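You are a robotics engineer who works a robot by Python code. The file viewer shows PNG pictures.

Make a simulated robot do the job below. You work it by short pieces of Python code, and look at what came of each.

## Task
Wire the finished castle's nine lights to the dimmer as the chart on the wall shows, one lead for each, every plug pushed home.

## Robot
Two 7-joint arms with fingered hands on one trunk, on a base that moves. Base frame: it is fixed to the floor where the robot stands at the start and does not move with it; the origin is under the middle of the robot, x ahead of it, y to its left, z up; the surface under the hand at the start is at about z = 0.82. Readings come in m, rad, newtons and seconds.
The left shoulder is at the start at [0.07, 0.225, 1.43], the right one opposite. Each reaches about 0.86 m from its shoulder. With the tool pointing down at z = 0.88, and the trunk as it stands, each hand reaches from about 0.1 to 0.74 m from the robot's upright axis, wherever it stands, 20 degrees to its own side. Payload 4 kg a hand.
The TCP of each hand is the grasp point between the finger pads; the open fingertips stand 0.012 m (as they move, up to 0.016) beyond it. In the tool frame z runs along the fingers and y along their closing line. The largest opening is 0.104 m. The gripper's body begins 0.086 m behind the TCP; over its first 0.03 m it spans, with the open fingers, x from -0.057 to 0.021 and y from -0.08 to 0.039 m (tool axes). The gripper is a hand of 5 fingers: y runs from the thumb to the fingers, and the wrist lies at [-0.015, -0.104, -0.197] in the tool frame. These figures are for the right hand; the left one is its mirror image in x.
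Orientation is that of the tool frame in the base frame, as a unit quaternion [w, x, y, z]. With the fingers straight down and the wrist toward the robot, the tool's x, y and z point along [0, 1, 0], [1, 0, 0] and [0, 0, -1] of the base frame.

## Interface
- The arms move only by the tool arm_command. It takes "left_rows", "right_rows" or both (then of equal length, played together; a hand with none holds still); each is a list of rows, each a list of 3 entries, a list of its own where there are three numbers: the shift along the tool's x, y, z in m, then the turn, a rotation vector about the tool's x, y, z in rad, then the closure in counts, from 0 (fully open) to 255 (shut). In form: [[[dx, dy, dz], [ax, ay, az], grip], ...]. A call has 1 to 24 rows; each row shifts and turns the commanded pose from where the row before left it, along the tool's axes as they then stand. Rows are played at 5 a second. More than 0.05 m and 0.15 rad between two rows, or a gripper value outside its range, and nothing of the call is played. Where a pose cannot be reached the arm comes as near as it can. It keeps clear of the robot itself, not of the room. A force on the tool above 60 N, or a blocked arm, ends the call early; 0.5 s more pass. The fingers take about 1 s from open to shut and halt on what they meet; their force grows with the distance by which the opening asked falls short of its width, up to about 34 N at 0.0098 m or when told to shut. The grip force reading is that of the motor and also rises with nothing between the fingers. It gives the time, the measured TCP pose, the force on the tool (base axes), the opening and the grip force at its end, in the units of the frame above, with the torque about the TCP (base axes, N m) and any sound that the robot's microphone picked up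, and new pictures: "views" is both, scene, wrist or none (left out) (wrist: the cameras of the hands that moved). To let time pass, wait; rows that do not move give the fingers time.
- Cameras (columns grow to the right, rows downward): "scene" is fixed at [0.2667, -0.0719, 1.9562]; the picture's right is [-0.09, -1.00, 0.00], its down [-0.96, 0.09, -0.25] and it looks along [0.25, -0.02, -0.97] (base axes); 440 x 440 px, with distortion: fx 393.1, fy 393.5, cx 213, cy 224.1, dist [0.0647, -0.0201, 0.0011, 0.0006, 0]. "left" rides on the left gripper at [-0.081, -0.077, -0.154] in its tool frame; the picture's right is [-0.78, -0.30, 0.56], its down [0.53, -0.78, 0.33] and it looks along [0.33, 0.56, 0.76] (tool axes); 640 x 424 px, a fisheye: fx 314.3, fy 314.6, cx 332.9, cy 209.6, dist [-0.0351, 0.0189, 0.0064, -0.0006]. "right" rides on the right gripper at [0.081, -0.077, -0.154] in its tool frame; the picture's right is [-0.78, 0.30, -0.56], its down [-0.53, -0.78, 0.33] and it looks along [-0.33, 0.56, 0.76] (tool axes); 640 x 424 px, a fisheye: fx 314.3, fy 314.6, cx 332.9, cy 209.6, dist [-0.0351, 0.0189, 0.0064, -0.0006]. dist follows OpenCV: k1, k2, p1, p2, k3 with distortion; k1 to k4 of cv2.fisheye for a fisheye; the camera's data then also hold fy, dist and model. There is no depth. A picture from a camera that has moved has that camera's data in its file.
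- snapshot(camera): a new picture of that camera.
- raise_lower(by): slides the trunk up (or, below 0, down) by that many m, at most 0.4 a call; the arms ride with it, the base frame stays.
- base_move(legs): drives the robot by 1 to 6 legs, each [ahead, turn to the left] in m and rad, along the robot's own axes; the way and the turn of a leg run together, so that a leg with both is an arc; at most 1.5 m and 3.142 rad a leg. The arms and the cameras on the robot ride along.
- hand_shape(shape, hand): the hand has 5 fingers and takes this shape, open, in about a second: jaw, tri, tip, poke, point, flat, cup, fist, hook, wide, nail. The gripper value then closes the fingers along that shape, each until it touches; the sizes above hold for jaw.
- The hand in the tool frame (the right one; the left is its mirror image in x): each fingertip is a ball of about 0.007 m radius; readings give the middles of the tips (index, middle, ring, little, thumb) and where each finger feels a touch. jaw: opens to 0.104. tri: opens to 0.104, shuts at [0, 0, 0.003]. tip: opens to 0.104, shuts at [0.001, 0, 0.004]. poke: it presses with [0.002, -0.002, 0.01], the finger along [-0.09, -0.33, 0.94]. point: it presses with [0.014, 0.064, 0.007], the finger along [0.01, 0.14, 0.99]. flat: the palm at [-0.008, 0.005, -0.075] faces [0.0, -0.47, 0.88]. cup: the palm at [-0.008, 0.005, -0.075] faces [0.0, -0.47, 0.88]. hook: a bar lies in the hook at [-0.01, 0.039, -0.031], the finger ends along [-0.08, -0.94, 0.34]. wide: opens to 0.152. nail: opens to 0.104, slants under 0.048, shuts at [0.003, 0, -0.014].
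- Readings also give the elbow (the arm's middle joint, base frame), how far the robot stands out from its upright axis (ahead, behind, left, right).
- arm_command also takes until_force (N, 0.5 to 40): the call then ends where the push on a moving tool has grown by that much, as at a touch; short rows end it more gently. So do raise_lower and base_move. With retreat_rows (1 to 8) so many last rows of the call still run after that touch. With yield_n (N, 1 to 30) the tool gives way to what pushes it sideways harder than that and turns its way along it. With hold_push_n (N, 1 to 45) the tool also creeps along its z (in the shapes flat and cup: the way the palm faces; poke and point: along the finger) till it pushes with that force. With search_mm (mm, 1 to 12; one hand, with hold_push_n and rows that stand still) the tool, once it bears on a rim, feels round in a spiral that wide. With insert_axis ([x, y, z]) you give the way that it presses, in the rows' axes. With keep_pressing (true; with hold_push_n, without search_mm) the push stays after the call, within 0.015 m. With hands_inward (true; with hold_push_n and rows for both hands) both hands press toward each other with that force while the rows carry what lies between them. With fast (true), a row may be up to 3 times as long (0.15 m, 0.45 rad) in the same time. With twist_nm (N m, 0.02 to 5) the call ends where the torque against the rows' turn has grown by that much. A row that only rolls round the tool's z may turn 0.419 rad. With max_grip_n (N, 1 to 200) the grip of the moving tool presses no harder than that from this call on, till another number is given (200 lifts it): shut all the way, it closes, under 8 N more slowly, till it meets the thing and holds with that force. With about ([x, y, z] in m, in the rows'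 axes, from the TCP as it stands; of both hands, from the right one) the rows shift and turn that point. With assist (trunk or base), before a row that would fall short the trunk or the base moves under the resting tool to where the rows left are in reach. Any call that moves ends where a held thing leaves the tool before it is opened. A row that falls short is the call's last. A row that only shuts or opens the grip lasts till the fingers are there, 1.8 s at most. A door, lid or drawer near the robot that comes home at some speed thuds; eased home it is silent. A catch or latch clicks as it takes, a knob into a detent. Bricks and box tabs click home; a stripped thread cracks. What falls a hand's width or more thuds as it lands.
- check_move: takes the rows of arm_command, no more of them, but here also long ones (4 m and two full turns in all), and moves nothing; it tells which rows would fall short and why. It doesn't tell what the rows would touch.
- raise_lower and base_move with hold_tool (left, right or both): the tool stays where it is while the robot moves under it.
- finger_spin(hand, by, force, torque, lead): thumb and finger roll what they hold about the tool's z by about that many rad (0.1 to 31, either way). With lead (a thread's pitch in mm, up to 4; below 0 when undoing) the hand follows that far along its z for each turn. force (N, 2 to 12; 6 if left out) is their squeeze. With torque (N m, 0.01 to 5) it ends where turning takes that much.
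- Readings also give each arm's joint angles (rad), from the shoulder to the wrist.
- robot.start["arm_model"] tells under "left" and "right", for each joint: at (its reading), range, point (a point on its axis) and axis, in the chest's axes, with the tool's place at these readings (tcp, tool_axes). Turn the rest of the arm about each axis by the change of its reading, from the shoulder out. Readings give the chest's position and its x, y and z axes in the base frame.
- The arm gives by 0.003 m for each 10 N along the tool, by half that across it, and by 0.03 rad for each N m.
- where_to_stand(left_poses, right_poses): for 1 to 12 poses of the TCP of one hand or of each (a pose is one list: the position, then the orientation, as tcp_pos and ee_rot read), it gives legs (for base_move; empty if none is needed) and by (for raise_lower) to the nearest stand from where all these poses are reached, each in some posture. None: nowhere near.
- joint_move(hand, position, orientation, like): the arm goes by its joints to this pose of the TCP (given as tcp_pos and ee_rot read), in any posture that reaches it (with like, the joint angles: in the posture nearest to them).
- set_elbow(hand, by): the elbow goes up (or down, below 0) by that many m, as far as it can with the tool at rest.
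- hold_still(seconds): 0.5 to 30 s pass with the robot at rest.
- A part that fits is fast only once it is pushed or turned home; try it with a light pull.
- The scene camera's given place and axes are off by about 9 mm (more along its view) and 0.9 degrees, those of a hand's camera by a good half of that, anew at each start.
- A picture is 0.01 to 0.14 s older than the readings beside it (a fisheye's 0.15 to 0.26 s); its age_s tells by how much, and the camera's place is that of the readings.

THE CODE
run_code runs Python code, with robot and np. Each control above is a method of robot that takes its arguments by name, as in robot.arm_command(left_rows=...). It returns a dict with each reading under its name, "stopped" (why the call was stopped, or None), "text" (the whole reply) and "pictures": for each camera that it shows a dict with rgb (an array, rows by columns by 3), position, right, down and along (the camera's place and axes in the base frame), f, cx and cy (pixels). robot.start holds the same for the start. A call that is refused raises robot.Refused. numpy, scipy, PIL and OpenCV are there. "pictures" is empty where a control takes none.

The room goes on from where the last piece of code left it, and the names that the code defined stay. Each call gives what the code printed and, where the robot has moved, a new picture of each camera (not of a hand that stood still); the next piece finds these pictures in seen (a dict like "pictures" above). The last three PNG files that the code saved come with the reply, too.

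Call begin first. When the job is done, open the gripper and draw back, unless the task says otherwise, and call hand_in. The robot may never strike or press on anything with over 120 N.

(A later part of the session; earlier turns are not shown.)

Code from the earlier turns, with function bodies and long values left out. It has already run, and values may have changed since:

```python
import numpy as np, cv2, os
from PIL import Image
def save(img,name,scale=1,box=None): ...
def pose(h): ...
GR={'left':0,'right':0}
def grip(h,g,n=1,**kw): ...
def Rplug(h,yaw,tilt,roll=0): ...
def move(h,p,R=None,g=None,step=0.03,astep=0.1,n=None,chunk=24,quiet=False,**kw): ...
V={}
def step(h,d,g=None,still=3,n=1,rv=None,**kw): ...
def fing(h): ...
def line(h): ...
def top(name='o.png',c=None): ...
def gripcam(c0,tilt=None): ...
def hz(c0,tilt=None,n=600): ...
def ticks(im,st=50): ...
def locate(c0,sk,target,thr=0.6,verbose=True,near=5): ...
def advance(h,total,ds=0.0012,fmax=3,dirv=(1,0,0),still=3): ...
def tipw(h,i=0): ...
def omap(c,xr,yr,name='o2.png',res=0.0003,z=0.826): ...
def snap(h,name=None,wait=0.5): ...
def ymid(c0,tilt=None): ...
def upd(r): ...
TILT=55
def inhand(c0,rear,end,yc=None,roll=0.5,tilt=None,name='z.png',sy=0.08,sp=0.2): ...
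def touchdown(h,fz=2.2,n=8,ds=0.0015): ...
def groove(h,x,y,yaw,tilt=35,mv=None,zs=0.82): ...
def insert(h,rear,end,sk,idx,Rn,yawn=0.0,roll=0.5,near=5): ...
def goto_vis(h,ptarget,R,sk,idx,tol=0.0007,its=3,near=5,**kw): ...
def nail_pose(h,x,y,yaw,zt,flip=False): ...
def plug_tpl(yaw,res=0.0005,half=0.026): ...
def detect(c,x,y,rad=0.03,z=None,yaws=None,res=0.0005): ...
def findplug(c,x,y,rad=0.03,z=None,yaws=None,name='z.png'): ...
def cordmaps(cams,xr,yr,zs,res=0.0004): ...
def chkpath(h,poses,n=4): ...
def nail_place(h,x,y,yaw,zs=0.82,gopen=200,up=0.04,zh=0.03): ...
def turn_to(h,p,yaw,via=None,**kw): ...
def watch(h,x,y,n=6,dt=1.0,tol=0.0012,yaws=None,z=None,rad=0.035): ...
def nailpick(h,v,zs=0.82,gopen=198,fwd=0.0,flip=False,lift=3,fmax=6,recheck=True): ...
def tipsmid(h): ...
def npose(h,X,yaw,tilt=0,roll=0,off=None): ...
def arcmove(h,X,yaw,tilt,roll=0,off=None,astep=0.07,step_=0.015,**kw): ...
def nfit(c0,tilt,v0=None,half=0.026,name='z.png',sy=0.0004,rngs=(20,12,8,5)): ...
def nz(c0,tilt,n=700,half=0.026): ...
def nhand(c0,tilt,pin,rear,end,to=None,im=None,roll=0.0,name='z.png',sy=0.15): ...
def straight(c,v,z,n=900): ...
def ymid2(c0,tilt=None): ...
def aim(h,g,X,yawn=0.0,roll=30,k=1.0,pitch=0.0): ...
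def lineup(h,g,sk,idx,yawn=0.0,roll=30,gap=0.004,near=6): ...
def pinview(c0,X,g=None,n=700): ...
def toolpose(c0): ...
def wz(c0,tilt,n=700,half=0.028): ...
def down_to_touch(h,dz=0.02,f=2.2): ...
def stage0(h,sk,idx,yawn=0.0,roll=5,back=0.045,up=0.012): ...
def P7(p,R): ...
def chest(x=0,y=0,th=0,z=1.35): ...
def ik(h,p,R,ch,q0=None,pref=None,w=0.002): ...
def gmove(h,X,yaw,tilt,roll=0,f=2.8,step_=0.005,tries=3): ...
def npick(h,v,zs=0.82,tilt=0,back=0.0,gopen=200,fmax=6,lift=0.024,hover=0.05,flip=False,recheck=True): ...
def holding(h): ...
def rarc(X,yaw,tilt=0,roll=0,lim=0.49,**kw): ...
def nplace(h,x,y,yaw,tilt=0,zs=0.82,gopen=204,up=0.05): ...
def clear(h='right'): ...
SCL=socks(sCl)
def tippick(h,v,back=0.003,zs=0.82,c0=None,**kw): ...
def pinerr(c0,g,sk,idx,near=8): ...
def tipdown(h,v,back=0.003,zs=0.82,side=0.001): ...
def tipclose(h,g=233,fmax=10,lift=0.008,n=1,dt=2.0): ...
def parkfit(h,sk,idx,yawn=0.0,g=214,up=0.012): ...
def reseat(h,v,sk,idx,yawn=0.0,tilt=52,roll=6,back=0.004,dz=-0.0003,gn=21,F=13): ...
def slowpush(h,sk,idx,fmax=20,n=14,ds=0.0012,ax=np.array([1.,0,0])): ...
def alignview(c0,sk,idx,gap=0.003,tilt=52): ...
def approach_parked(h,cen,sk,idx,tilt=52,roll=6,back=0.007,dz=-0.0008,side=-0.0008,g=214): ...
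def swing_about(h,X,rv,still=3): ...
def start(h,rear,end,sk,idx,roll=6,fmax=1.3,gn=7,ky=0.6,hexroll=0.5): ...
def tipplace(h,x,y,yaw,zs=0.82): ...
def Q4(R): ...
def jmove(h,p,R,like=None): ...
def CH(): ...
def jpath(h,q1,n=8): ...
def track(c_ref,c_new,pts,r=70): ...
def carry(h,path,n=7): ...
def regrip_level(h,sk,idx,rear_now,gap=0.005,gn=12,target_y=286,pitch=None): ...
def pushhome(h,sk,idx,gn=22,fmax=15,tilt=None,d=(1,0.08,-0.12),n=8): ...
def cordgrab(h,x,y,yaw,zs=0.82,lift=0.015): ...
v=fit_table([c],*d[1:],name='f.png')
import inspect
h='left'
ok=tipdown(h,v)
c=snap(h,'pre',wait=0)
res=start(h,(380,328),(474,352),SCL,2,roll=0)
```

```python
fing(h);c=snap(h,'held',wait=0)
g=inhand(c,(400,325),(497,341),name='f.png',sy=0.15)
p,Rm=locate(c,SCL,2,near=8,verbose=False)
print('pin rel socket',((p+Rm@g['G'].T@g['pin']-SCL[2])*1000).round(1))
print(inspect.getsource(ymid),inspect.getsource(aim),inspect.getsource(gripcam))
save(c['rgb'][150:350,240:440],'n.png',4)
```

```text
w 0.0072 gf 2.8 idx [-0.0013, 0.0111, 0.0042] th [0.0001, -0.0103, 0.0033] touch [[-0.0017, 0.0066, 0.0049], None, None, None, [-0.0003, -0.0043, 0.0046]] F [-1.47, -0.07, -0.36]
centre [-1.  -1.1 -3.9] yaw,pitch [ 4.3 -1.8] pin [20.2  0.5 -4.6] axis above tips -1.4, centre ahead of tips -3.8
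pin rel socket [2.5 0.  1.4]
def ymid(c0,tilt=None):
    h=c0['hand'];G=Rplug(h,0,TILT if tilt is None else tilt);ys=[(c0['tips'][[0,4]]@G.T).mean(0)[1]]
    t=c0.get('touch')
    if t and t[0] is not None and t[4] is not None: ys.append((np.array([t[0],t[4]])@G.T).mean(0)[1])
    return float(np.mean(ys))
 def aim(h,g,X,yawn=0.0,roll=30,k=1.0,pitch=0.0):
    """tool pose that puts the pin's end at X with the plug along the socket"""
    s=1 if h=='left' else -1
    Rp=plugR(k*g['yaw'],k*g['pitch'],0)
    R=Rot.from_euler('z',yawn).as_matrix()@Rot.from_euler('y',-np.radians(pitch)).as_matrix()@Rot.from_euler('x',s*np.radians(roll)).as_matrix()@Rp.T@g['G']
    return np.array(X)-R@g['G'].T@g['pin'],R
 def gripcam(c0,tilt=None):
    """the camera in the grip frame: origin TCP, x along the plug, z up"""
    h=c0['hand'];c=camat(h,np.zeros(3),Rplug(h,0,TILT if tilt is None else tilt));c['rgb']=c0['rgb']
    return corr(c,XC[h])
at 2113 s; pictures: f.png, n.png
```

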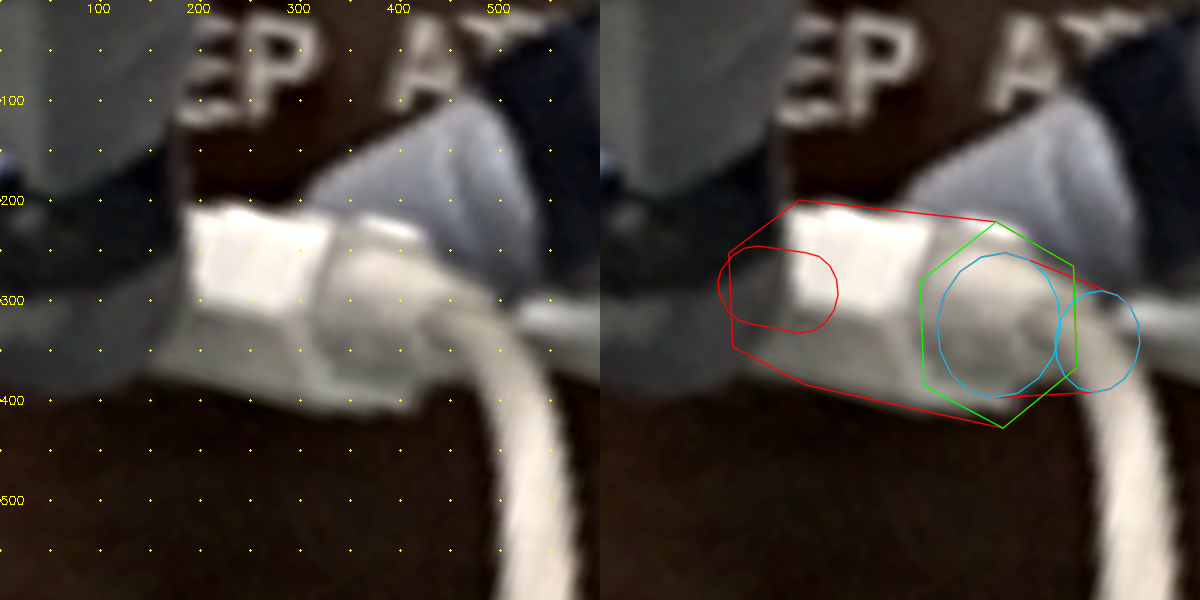

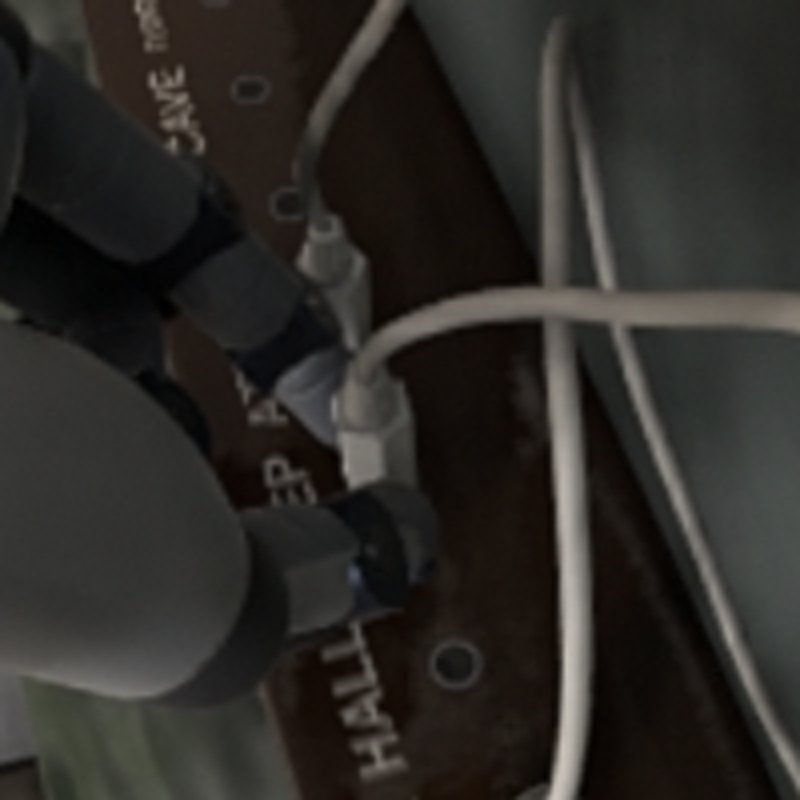

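```python
res=advance(h,0.004,ds=0.001,fmax=3.3,dirv=(1,0,0))
c=snap(h,'s3',wait=0);fing(h)
save(np.hstack([alignview(c,SCL,2,0.0065,TILT),alignview(c,SCL,2,0.0095,TILT)]),'z.png')
```

```text
p [ 0.6233 -0.219   0.8666] F [-0.99, 0.16, -0.47] T [-0.02, 0.02, 0.01] w 0.0093 gf 2.7 
  p [ 0.6237 -0.2193  0.8666] F [-1.39, 0.17, 0.01] T [-0.01, 0.02, -0.01] w 0.0093 gf 3.2 
  p [ 0.6244 -0.2187  0.8674] F [-1.58, 0.35, 0.15] T [0.01, -0.01, -0.02] w 0.0113 gf 3.0 
  p [ 0.6256 -0.2186  0.8665] F [-1.76, -0.59, 0.78] T [-0.03, -0.02, -0.02] w 0.0113 gf 2.8 
  w 0.0113 gf 2.8 idx [-0.0011, 0.0118, 0.0041] th [0.0011, -0.0108, 0.0022] touch [[-0.0016, 0.0066, 0.0035], None, None, None, [-0.0022, -0.0043, 0.0036]] F [-1.76, -0.59, 0.78]
  ideal rear,end [[378.0, 364.0], [465.0, 382.0]] TCP-socket [-14.9  -0.8   5.9]
  ideal rear,end [[403.0, 369.0], [493.0, 387.0]] TCP-socket [-14.9  -0.8   5.9]
at 2120 s; pictures: scene, left, z.png
```

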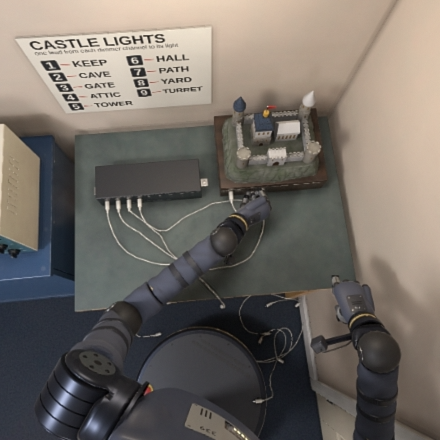

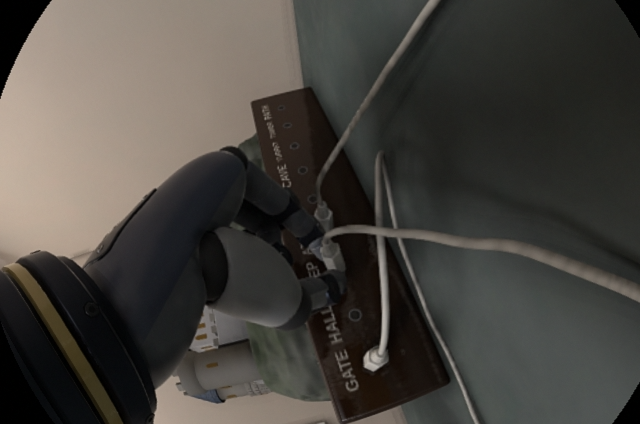

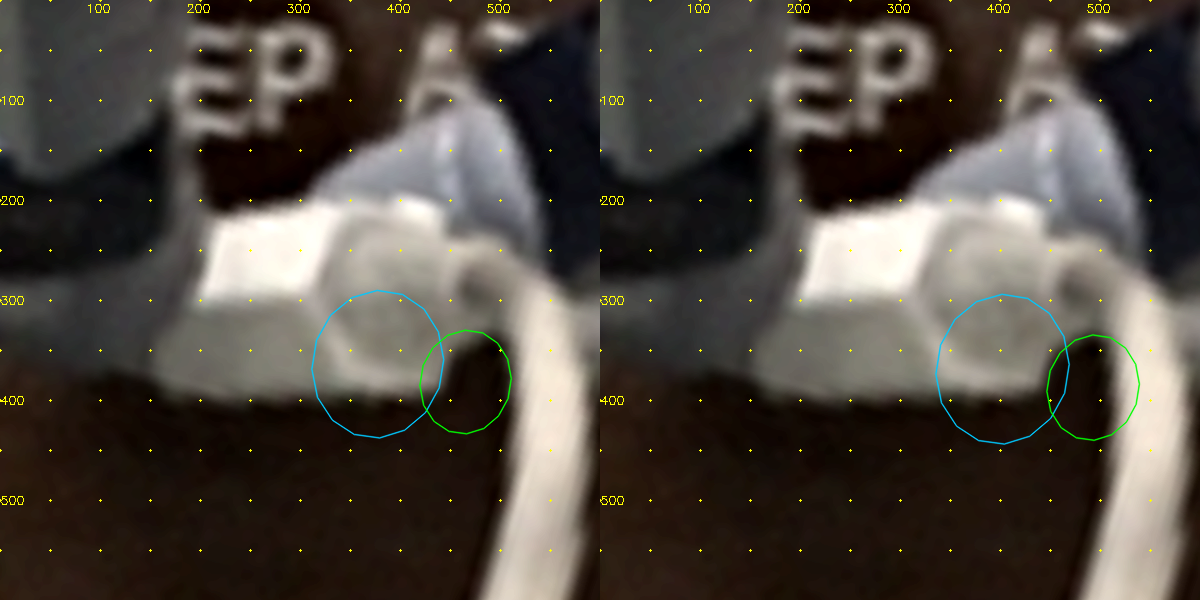

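```python
step(h,[0,0.0003,-0.0023],n=2,still=3);line(h)
ims=[alignview(snap(h,'s3',wait=0),SCL,2,0.007,TILT)]
grip(h,255,3,max_grip_n=12);line(h);fing(h)
ims.append(alignview(snap(h,'s4',wait=0),SCL,2,0.007,TILT))
save(np.hstack(ims),'z.png')
```

```text
p [ 0.6242 -0.2186  0.8648] F [-1.32, -0.14, 0.32] T [0.01, -0.01, 0.0] w 0.0098 gf 3.0 
  ideal rear,end [[377.0, 317.0], [465.0, 333.0]] TCP-socket [-15.1  -1.    3.2]
  p [ 0.6245 -0.2187  0.8648] F [-0.81, 0.05, 0.27] T [0.03, 0.0, 0.0] w 0.0109 gf 5.0 
  w 0.0109 gf 5.0 idx [-0.0005, 0.0111, 0.0043] th [-0.0004, -0.0099, 0.0023] touch [[-0.0019, 0.0065, 0.004], None, None, None, [-0.0019, -0.005, 0.0039]] F [-0.81, 0.05, 0.27]
  ideal rear,end [[379.0, 316.0], [466.0, 332.0]] TCP-socket [-14.9  -1.    3.1]
at 2126 s; pictures: scene, z.png
```

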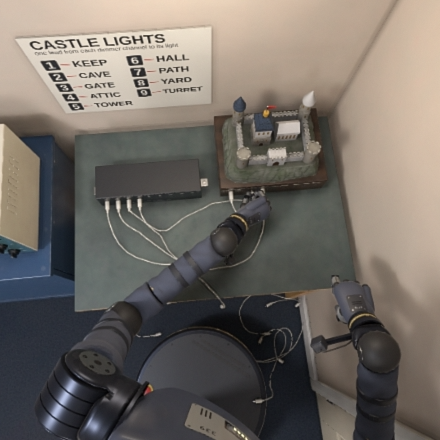

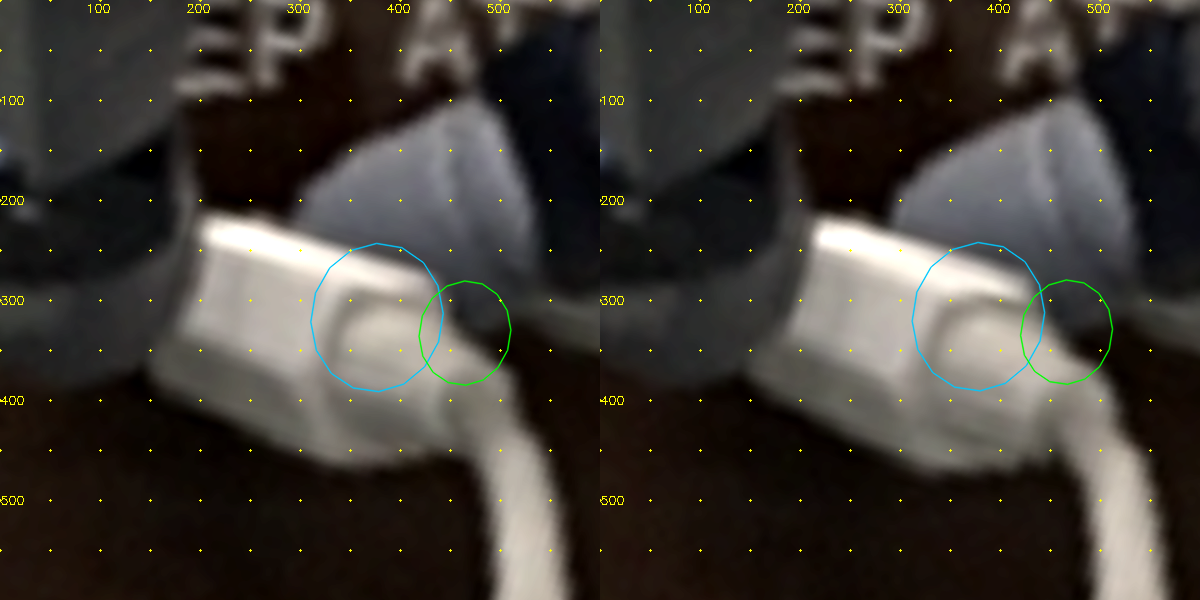

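```python
step(h,[0,0,0.0012],n=1,still=3);line(h)
ims=[alignview(snap(h,'s3',wait=0),SCL,2,0.007,TILT)]
res=advance(h,0.003,ds=0.001,fmax=3.3,dirv=(1,0,-0.15))
ims.append(alignview(snap(h,'s4',wait=0),SCL,2,0.006,TILT));fing(h)
save(np.hstack(ims),'z.png')
```

```text
p [ 0.625  -0.219   0.8654] F [-0.57, -1.02, 0.3] T [0.0, -0.01, -0.03] w 0.0109 gf 5.4 
  ideal rear,end [[390.0, 330.0], [478.0, 346.0]] TCP-socket [-15.   -0.3   3.9]
  p [ 0.6259 -0.2199  0.8656] F [-2.19, -0.68, 0.19] T [-0.03, -0.01, -0.01] w 0.0092 gf 9.8 
  p [ 0.6272 -0.2196  0.8669] F [-2.47, -0.1, 0.46] T [-0.01, 0.03, 0.01] w 0.0094 gf 12.1 
  p [ 0.6285 -0.2181  0.8644] F [-2.55, 0.2, 0.69] T [0.0, 0.02, -0.01] w 0.0 gf 11.6 stopped in row 4 (left hand): the held thing left the tool; the commanded pose is now the measured one
  ideal rear,end [[398.0, 326.0], [488.0, 342.0]] TCP-socket [-11.7  -0.9   3.4]
  w 0.0 gf 11.6 idx [-0.0025, 0.0055, 0.0036] th [0.0004, -0.0034, 0.0018] touch None F [-2.55, 0.2, 0.69]
at 2136 s; pictures: scene, left, z.png
```

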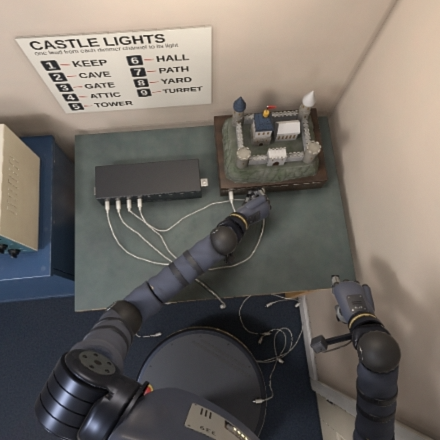

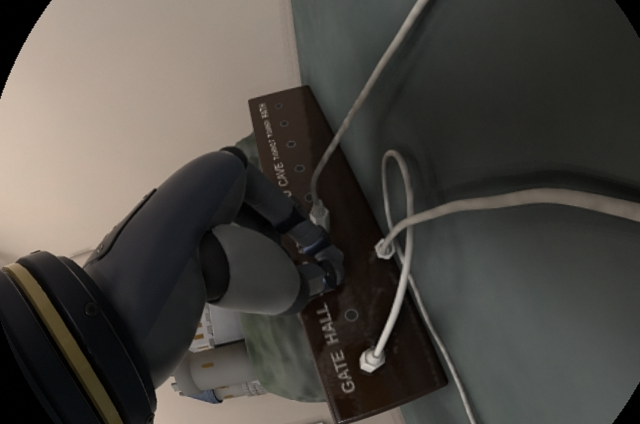

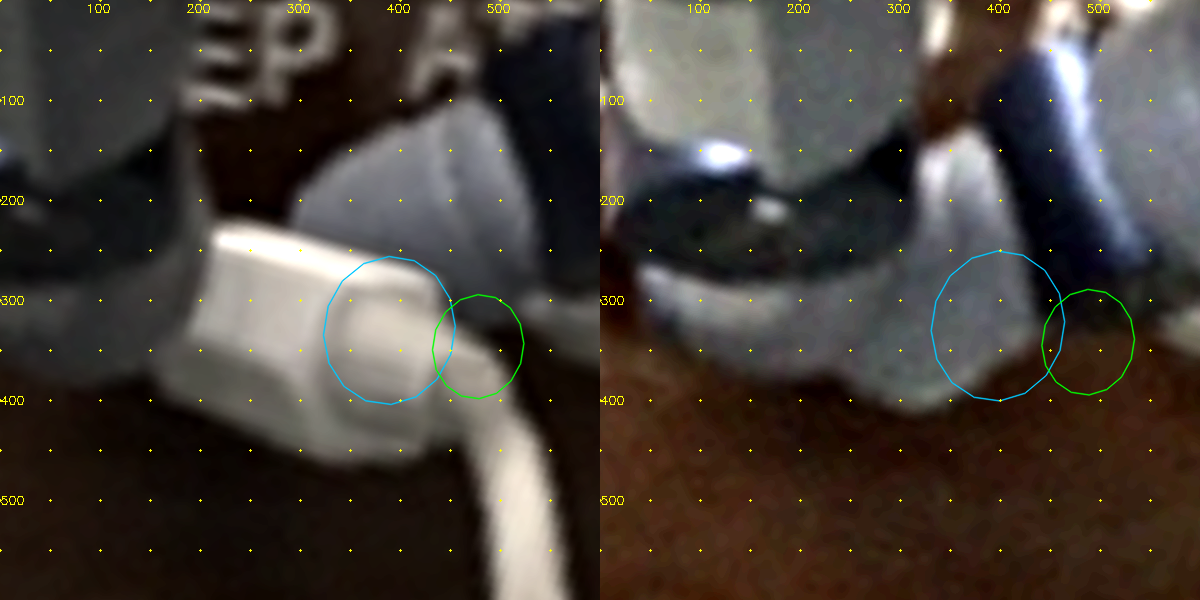

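```python
p,R=pose(h)
move(h,p+[-0.04,0,0.015],g=255,step=0.01,quiet=True)
move(h,[0.555,-0.2,0.90],Rplug(h,0,45,5),g=206,step=0.02)
c,d,still=watch(h,0.615,-0.22,n=3)
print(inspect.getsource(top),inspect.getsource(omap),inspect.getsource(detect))
```

```text
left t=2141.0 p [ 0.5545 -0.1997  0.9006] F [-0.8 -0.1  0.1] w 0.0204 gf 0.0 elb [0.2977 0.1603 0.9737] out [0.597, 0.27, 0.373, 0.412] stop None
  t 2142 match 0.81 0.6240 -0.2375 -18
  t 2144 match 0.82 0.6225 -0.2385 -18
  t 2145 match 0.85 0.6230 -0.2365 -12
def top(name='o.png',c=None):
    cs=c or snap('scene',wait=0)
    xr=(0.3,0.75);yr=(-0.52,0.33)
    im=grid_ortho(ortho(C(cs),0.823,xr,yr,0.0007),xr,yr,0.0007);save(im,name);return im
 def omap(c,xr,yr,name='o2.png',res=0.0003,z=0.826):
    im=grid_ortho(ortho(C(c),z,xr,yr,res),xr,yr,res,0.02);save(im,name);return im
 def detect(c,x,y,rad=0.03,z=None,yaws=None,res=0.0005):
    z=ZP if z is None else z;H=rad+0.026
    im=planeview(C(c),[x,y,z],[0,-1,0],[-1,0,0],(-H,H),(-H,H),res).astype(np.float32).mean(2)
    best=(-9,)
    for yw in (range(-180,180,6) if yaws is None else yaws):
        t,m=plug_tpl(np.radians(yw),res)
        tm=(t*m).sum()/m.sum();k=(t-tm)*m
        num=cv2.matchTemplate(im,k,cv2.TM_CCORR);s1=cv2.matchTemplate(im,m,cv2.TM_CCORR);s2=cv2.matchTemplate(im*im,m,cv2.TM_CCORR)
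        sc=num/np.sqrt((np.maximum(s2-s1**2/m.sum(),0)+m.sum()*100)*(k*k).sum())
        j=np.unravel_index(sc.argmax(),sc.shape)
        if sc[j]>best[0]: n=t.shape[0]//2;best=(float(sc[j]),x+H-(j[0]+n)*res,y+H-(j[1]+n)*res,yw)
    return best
at 2146 s; pictures: scene, left
```

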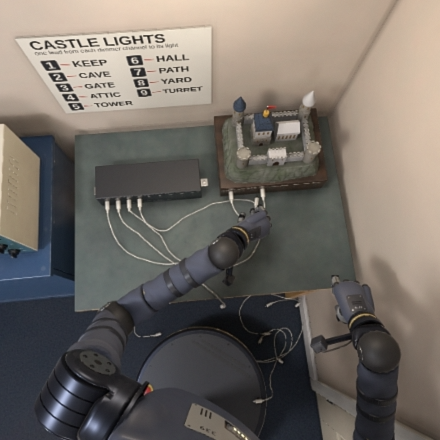

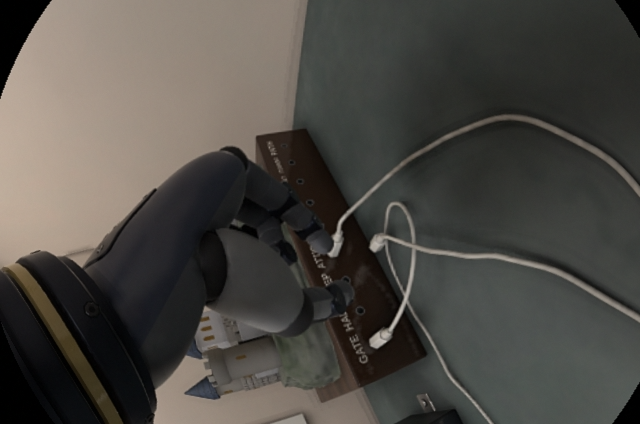

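```python
omap(V['N1'],(0.44,0.65),(-0.33,-0.10),res=0.0003,z=0.823);top()
```

```text
at 2148 s; pictures: o2.png, o.png
```

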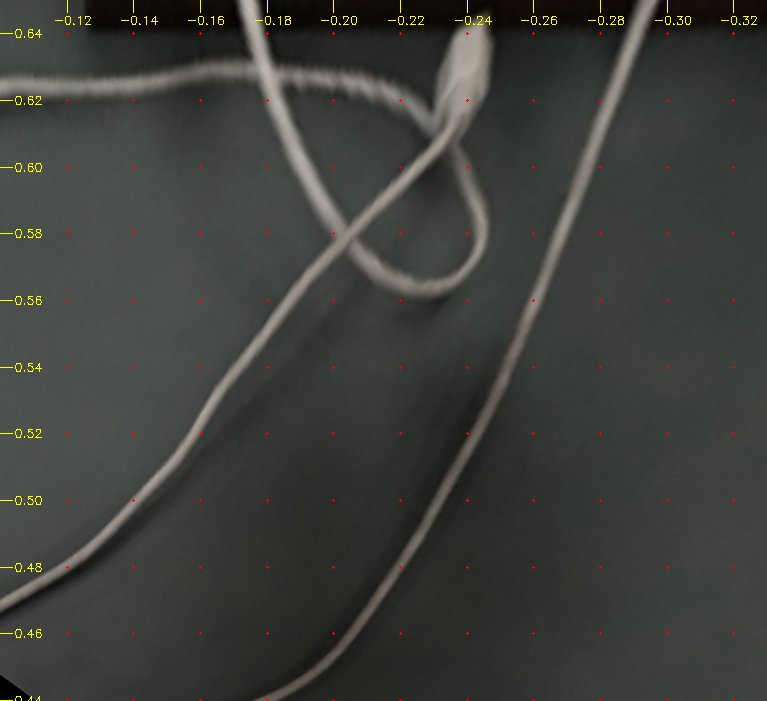

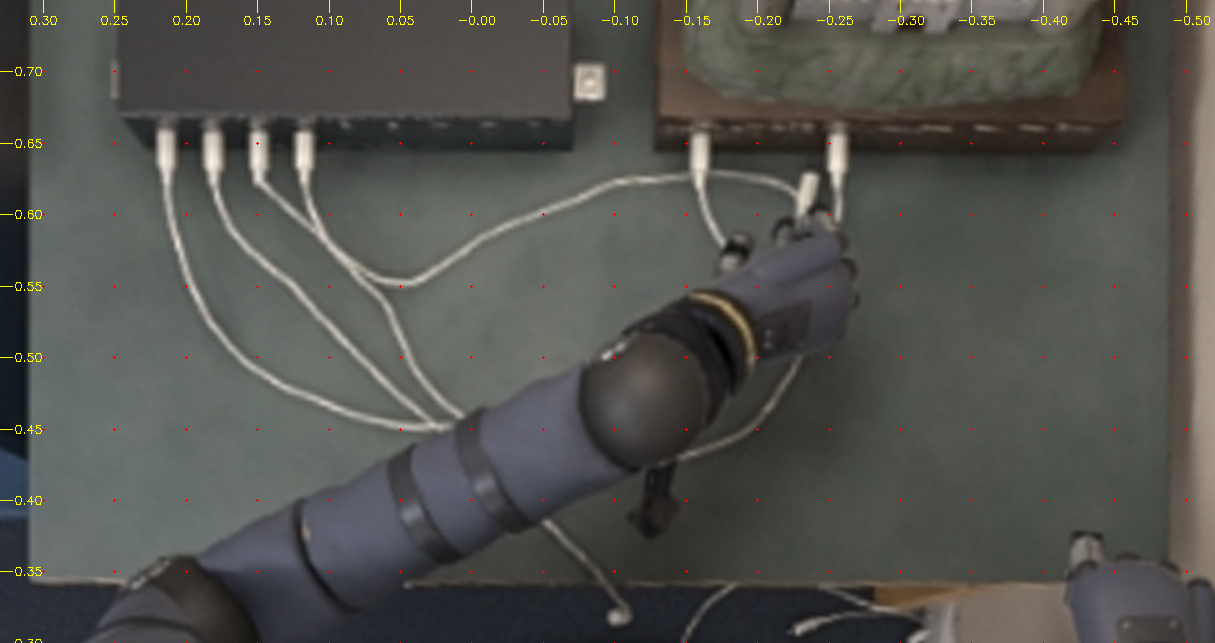

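```python
move(h,[0.51,-0.15,0.92],Rplug(h,-35,20,0),step=0.025,astep=0.12,quiet=True)
upd(robot.hand_shape(shape='nail',hand=h));GR[h]=212
cordgrab(h,0.501,-0.1405,-42);fing(h)
```

```text
p [ 0.5031 -0.1425  0.8133] F [0.01, -0.3, 2.27] T [-0.06, 0.03, 0.01] w 0.0173 gf 0.1 
  touch [[-0.0058, 0.0124, -0.0069], None, None, None, None]
  w 0.0002 gf 5.0 idx [-0.0046, 0.0027, -0.0144] th [-0.0028, -0.0085, -0.0144] touch None F [-0.03, 0.05, 0.22]
at 2167 s; pictures: scene, left, n.png
```

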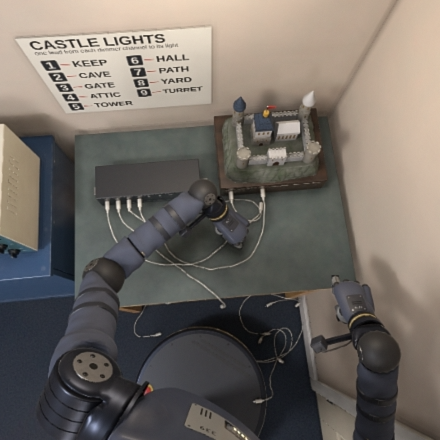

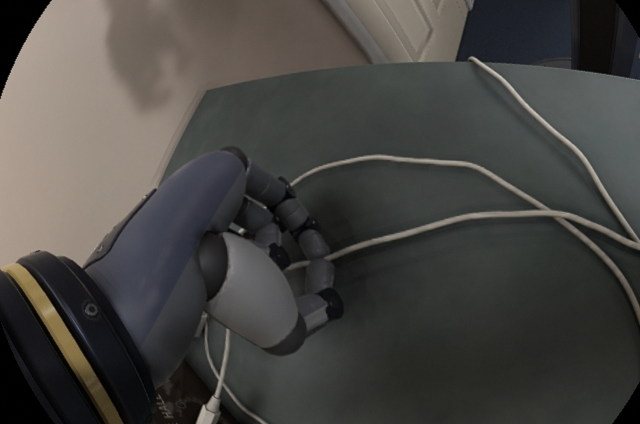

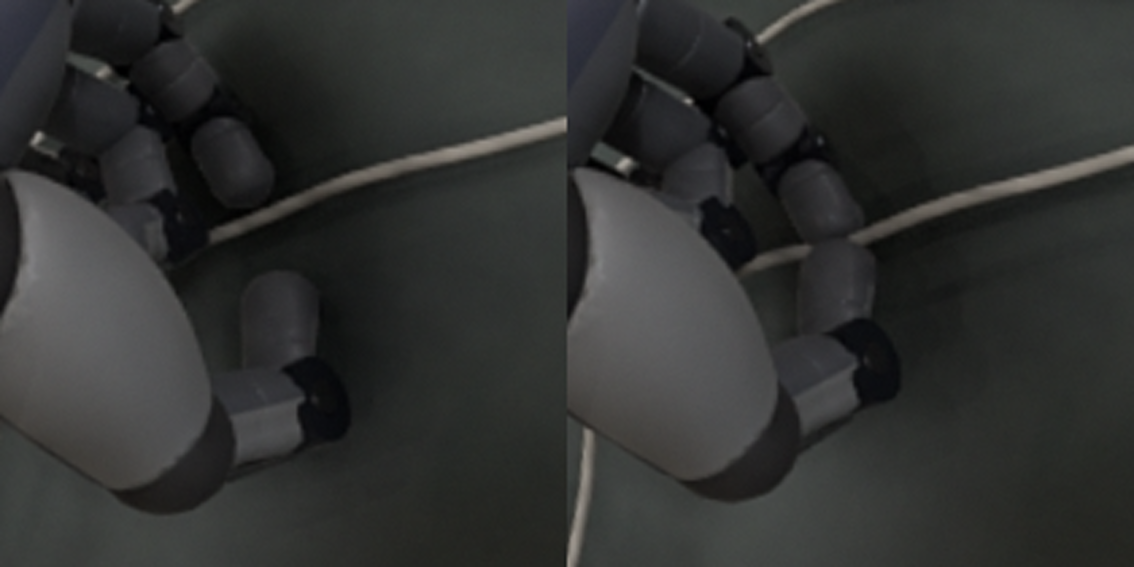

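```python
GR[h]=212;step(h,[0,0,0.012],n=2,still=3)
c=snap(h,'N1',wait=0);omap(c,(0.44,0.56),(-0.2,-0.08),res=0.0002,z=0.8225)
```

```text
at 2171 s; pictures: scene, left, o2.png
```

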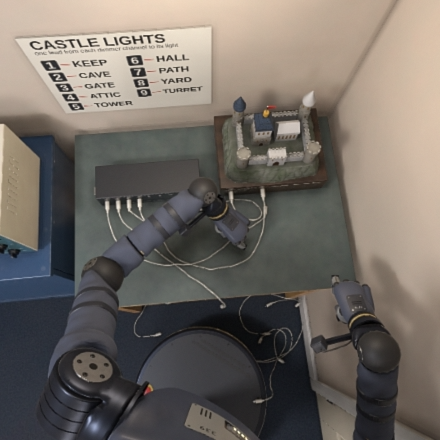

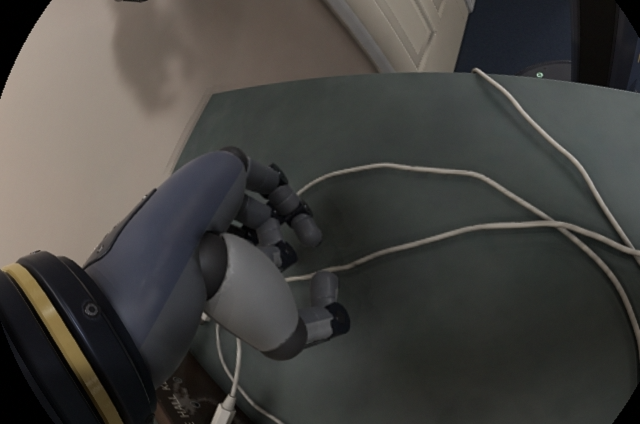

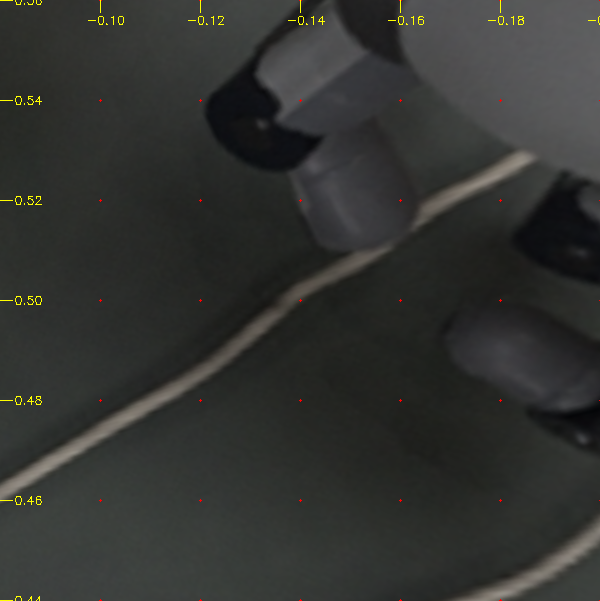

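```python
def cordgrab(h,x,y,yaw,zs=0.82,lift=0.015,press=4.5,gn=5):
    GR[h]=218;arcmove(h,[x,y,zs+0.025],yaw,0,astep=0.12)
    gmove(h,[x,y,zs+0.001],yaw,0,f=2.5,step_=0.003)
    upd(robot.arm_command(**{h+'_rows':[[[0,0,0],[0,0,0],218]]*4},hold_push_n=press))
    c0=snap(h,wait=0);print(tipw(h,0),tipw(h,4));GR[h]=255
    upd(robot.arm_command(**{h+'_rows':[[[0,0,0],[0,0,0],255]]*4},max_grip_n=gn,hold_push_n=press));fing(h);c1=snap(h,wait=0)
    step(h,[0,0,lift],n=3,still=3);c2=snap(h,wait=0);fing(h)
    save(np.hstack([k['rgb'][170:380,220:430] for k in (c0,c1,c2)]),'n.png',2)
cordgrab(h,0.500,-0.1385,-55)
```

```text
p [ 0.5017 -0.1416  0.8126] F [-0.22, -0.21, 1.16] T [-0.02, 0.01, -0.01] w 0.0154 gf 0.0 
  touch None
[ 0.4883 -0.1475  0.8266] [ 0.5119 -0.1312  0.8262]
  w 0.0001 gf 4.9 idx [-0.0044, 0.0038, -0.0124] th [-0.0013, -0.007, -0.0139] touch [[-0.0076, 0.006, -0.0074], None, None, None, [-0.0001, -0.0024, -0.0056]] F [-0.9, -1.07, 4.88]
  w 0.0001 gf 5.0 idx [-0.0044, 0.0038, -0.0124] th [-0.0035, -0.0078, -0.0138] touch None F [-0.13, -0.08, 0.12]
at 2184 s; pictures: scene, left, n.png
```

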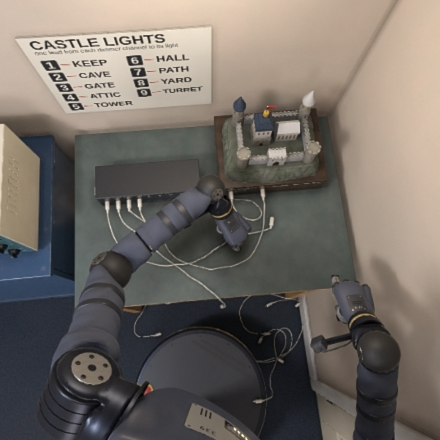

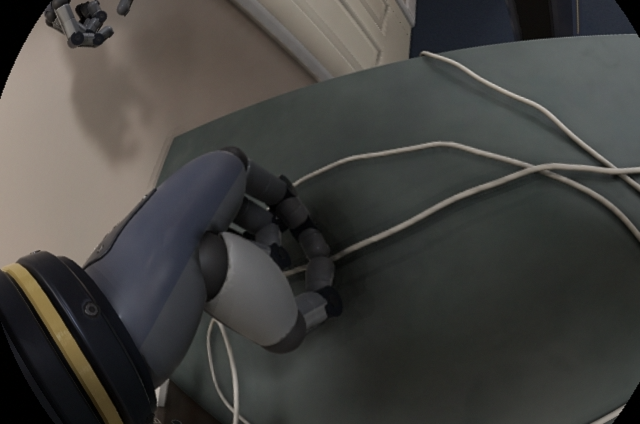

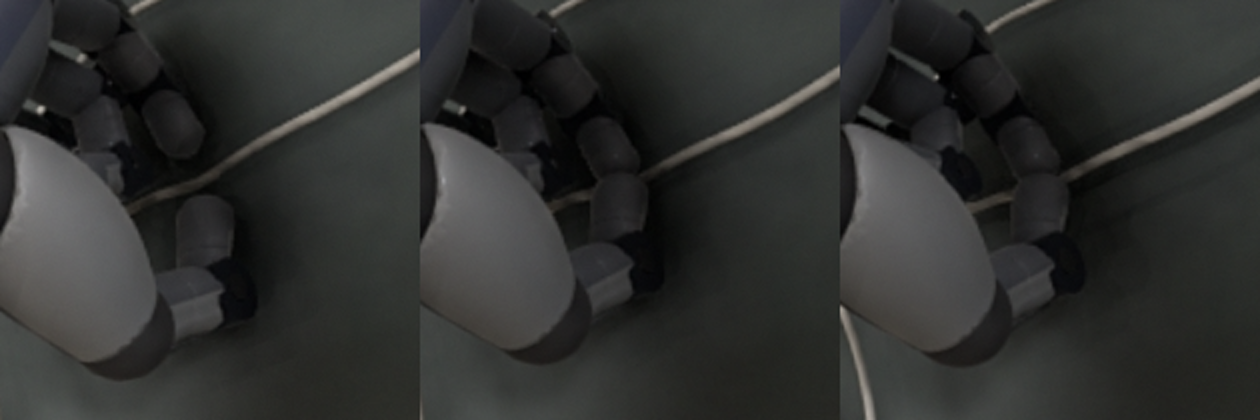

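```python
gmove(h,[0.425,-0.075,0.838],-42,0,step_=0.008);fing(h)
upd(robot.hold_still(seconds=1));top()
```

```text
w 0.0001 gf 5.0 idx [-0.0044, 0.0038, -0.0124] th [-0.0035, -0.0078, -0.0138] touch None F None
at 2193 s; pictures: scene, left, o.png
```

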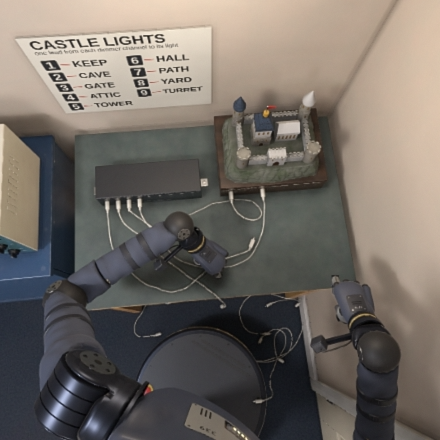

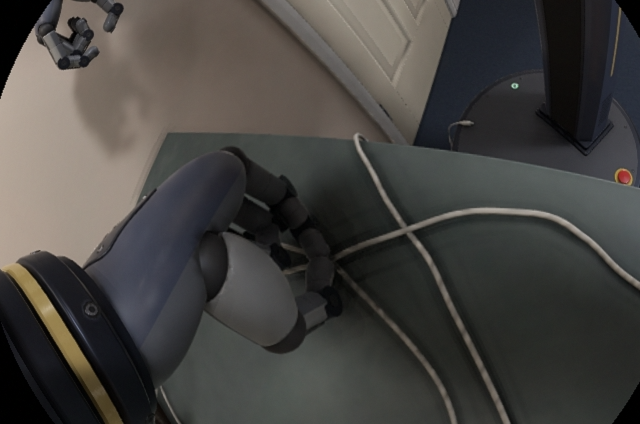

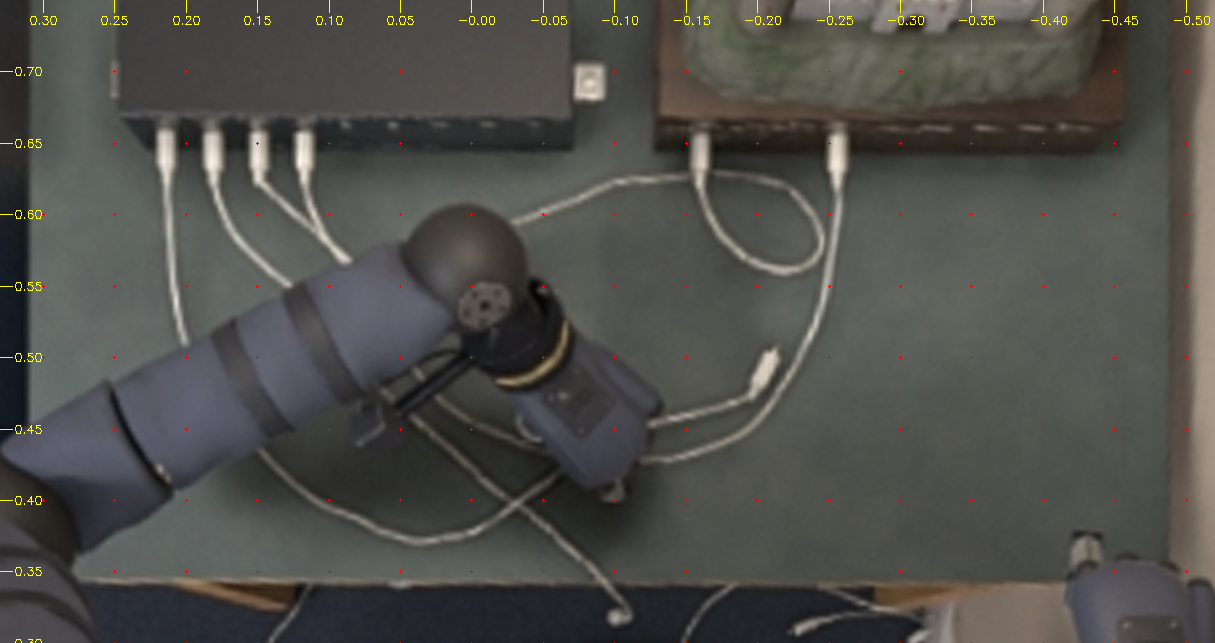

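```python
gmove(h,[0.435,-0.052,0.836],-42,0,step_=0.006)
gmove(h,[0.437,-0.056,0.829],-42,0,step_=0.004)
grip(h,208,2);upd(robot.hold_still(seconds=0.6))
move(h,pose(h)[0]+[0,0,0.06],step=0.01,quiet=True)
upd(robot.hand_shape(shape='tip',hand=h))
move(h,[0.48,-0.16,0.90],Rplug(h,-35,35,10),g=206,step=0.025,astep=0.12)
c,d,still=watch(h,0.485,-0.185,n=4)
omap(c,(0.43,0.55),(-0.25,-0.12),res=0.00025)
```

```text
left t=2206.6 p [ 0.4798 -0.1589  0.9003] F [ 0.  -0.1 -0.6] w 0.0229 gf 0.0 elb [0.3471 0.2464 1.0156] out [0.513, 0.27, 0.479, 0.411] stop None
  t 2207 match 0.87 0.4770 -0.2135 -42
  t 2209 match 0.87 0.4745 -0.2135 -36
  t 2211 match 0.88 0.4745 -0.2135 -36
at 2211 s; pictures: scene, left, o2.png
```

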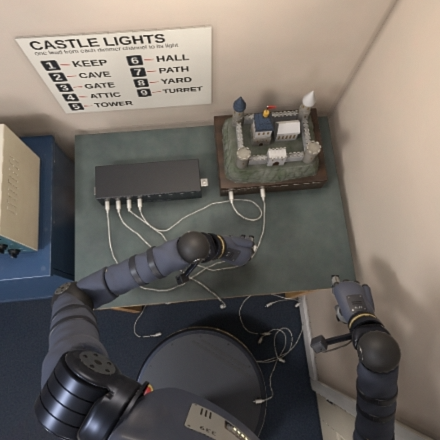

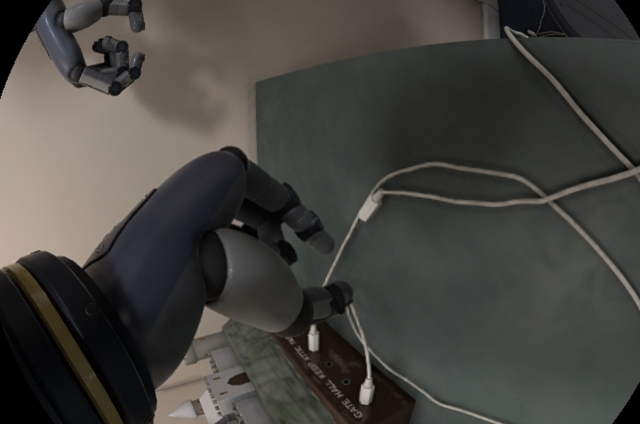

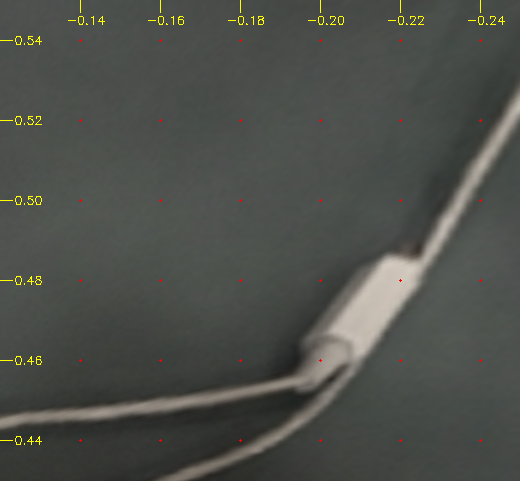

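```python
v=np.array([d[1],d[2],0.8265,np.radians(d[3]),0,0])
ok=tipdown(h,v,back=0.007);print(ok)
if ok:
    touchdown(h,2.8,n=3,ds=0.001)
    ims=[ticks(hz(snap(h,'pre',wait=0))[0])]
    grip(h,226,3,max_grip_n=8);line(h);fing(h);print(tipw(h,0),tipw(h,4));ims.append(ticks(hz(snap(h,wait=0))[0]))
    save(np.hstack(ims),'z.png')
```

```text
plug [ 0.4715 -0.2088  0.8265] [-38.8   0.   28.6] n [29] med 0.44
  p [ 0.4655 -0.2014  0.8311] F [0.49, -0.02, 0.28] T [0.01, 0.03, 0.01] w 0.0176 gf 0.0 
  p [ 0.4644 -0.2018  0.83  ] F [-0.07, -0.04, 0.17] T [0.01, 0.01, 0.02] w 0.0203 gf 0.2 
  p [ 0.4644 -0.2019  0.8296] F [-0.38, -0.5, 1.66] T [0.03, 0.03, -0.02] w 0.0213 gf 0.1 
  tips [ 0.4568 -0.217   0.827 ] [ 0.4779 -0.1897  0.8279] [[-0.0032, 0.0196, 0.0122], None, None, None, [-0.0022, -0.0207, 0.0122]]
True
  p [ 0.4622 -0.2015  0.8294] F [0.0, -0.21, 2.96] T [-0.05, -0.01, 0.0] w 0.0195 gf 1.3 
  tips [ 0.4558 -0.2142  0.8275] [ 0.4709 -0.1926  0.8281] [[-0.0028, 0.0157, 0.0121], None, None, None, [-0.0029, -0.0155, 0.0108]]
  p [ 0.4618 -0.2018  0.8295] F [-0.33, -0.59, 3.2] T [-0.07, 0.01, -0.04] w 0.0157 gf 8.4 
  w 0.0157 gf 8.4 idx [-0.0013, 0.0135, 0.0022] th [0.0, -0.0099, 0.0023] touch [[-0.002, 0.0112, 0.0063], None, None, None, [-0.0004, -0.0039, 0.0033]] F [-0.33, -0.59, 3.2]
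[ 0.4542 -0.213   0.8271] [ 0.4695 -0.1953  0.8282]
at 2228 s; pictures: scene, left, f.png, z.png
```

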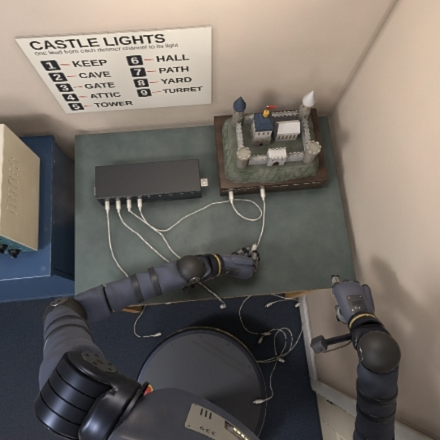

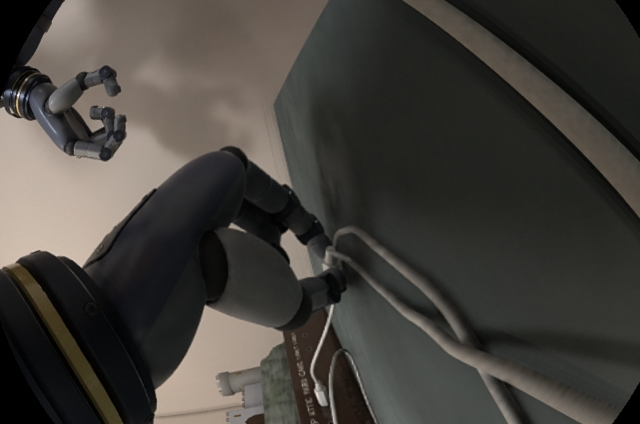

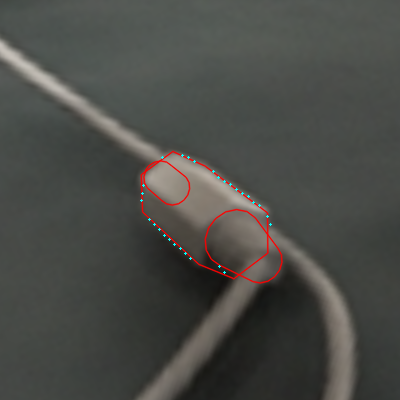

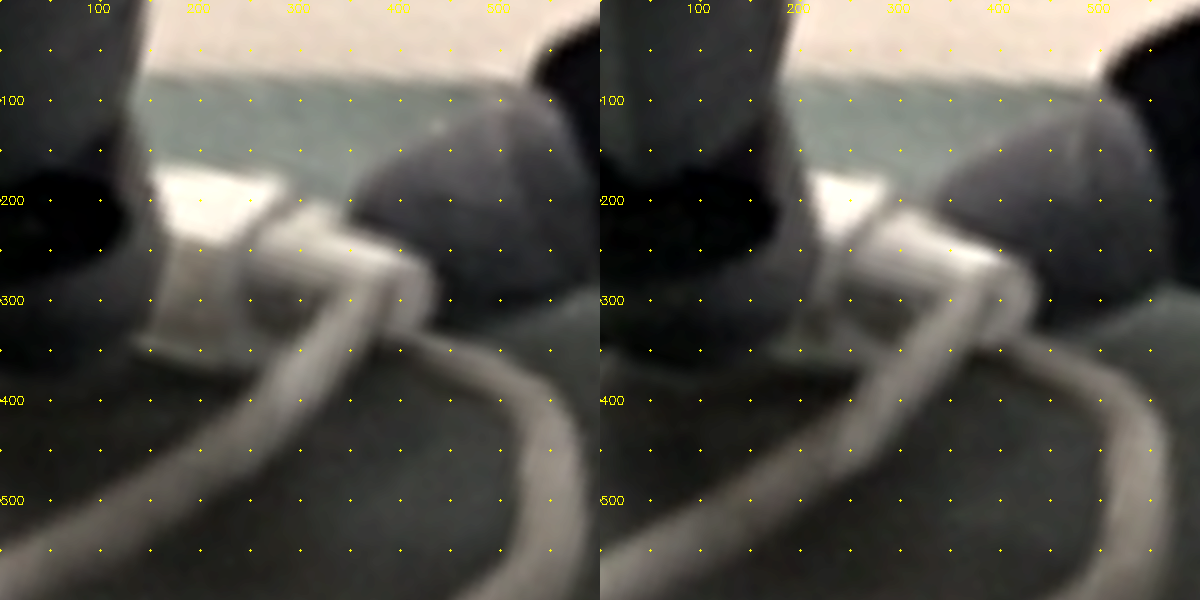

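```python
grip(h,241,3,max_grip_n=8);line(h);fing(h);ims=[ticks(hz(snap(h,wait=0))[0])]
step(h,[0,0,0.010],n=4,still=3);line(h);fing(h);ims.append(ticks(hz(snap(h,'held',wait=0))[0]))
save(np.hstack(ims),'z.png')
```

```text
p [ 0.4619 -0.2018  0.8295] F [-0.52, -1.1, 3.31] T [-0.07, 0.03, 0.01] w 0.0157 gf 8.2 
  w 0.0157 gf 8.2 idx [-0.0013, 0.0135, 0.0022] th [0.0, -0.0099, 0.0023] touch [[-0.0017, 0.0117, 0.0067], None, None, None, [-0.0008, -0.004, 0.003]] F [-0.52, -1.1, 3.31]
  p [ 0.4646 -0.2021  0.8382] F [-0.17, 0.0, 0.41] T [0.0, -0.01, 0.0] w 0.0138 gf 4.0 
  w 0.0138 gf 4.0 idx [-0.0013, 0.0135, 0.0022] th [0.0002, -0.0109, 0.0021] touch [[-0.0012, 0.0067, 0.0033], None, None, None, [-0.0011, -0.0049, 0.0046]] F [-0.17, 0.0, 0.41]
at 2235 s; pictures: scene, left, z.png
```

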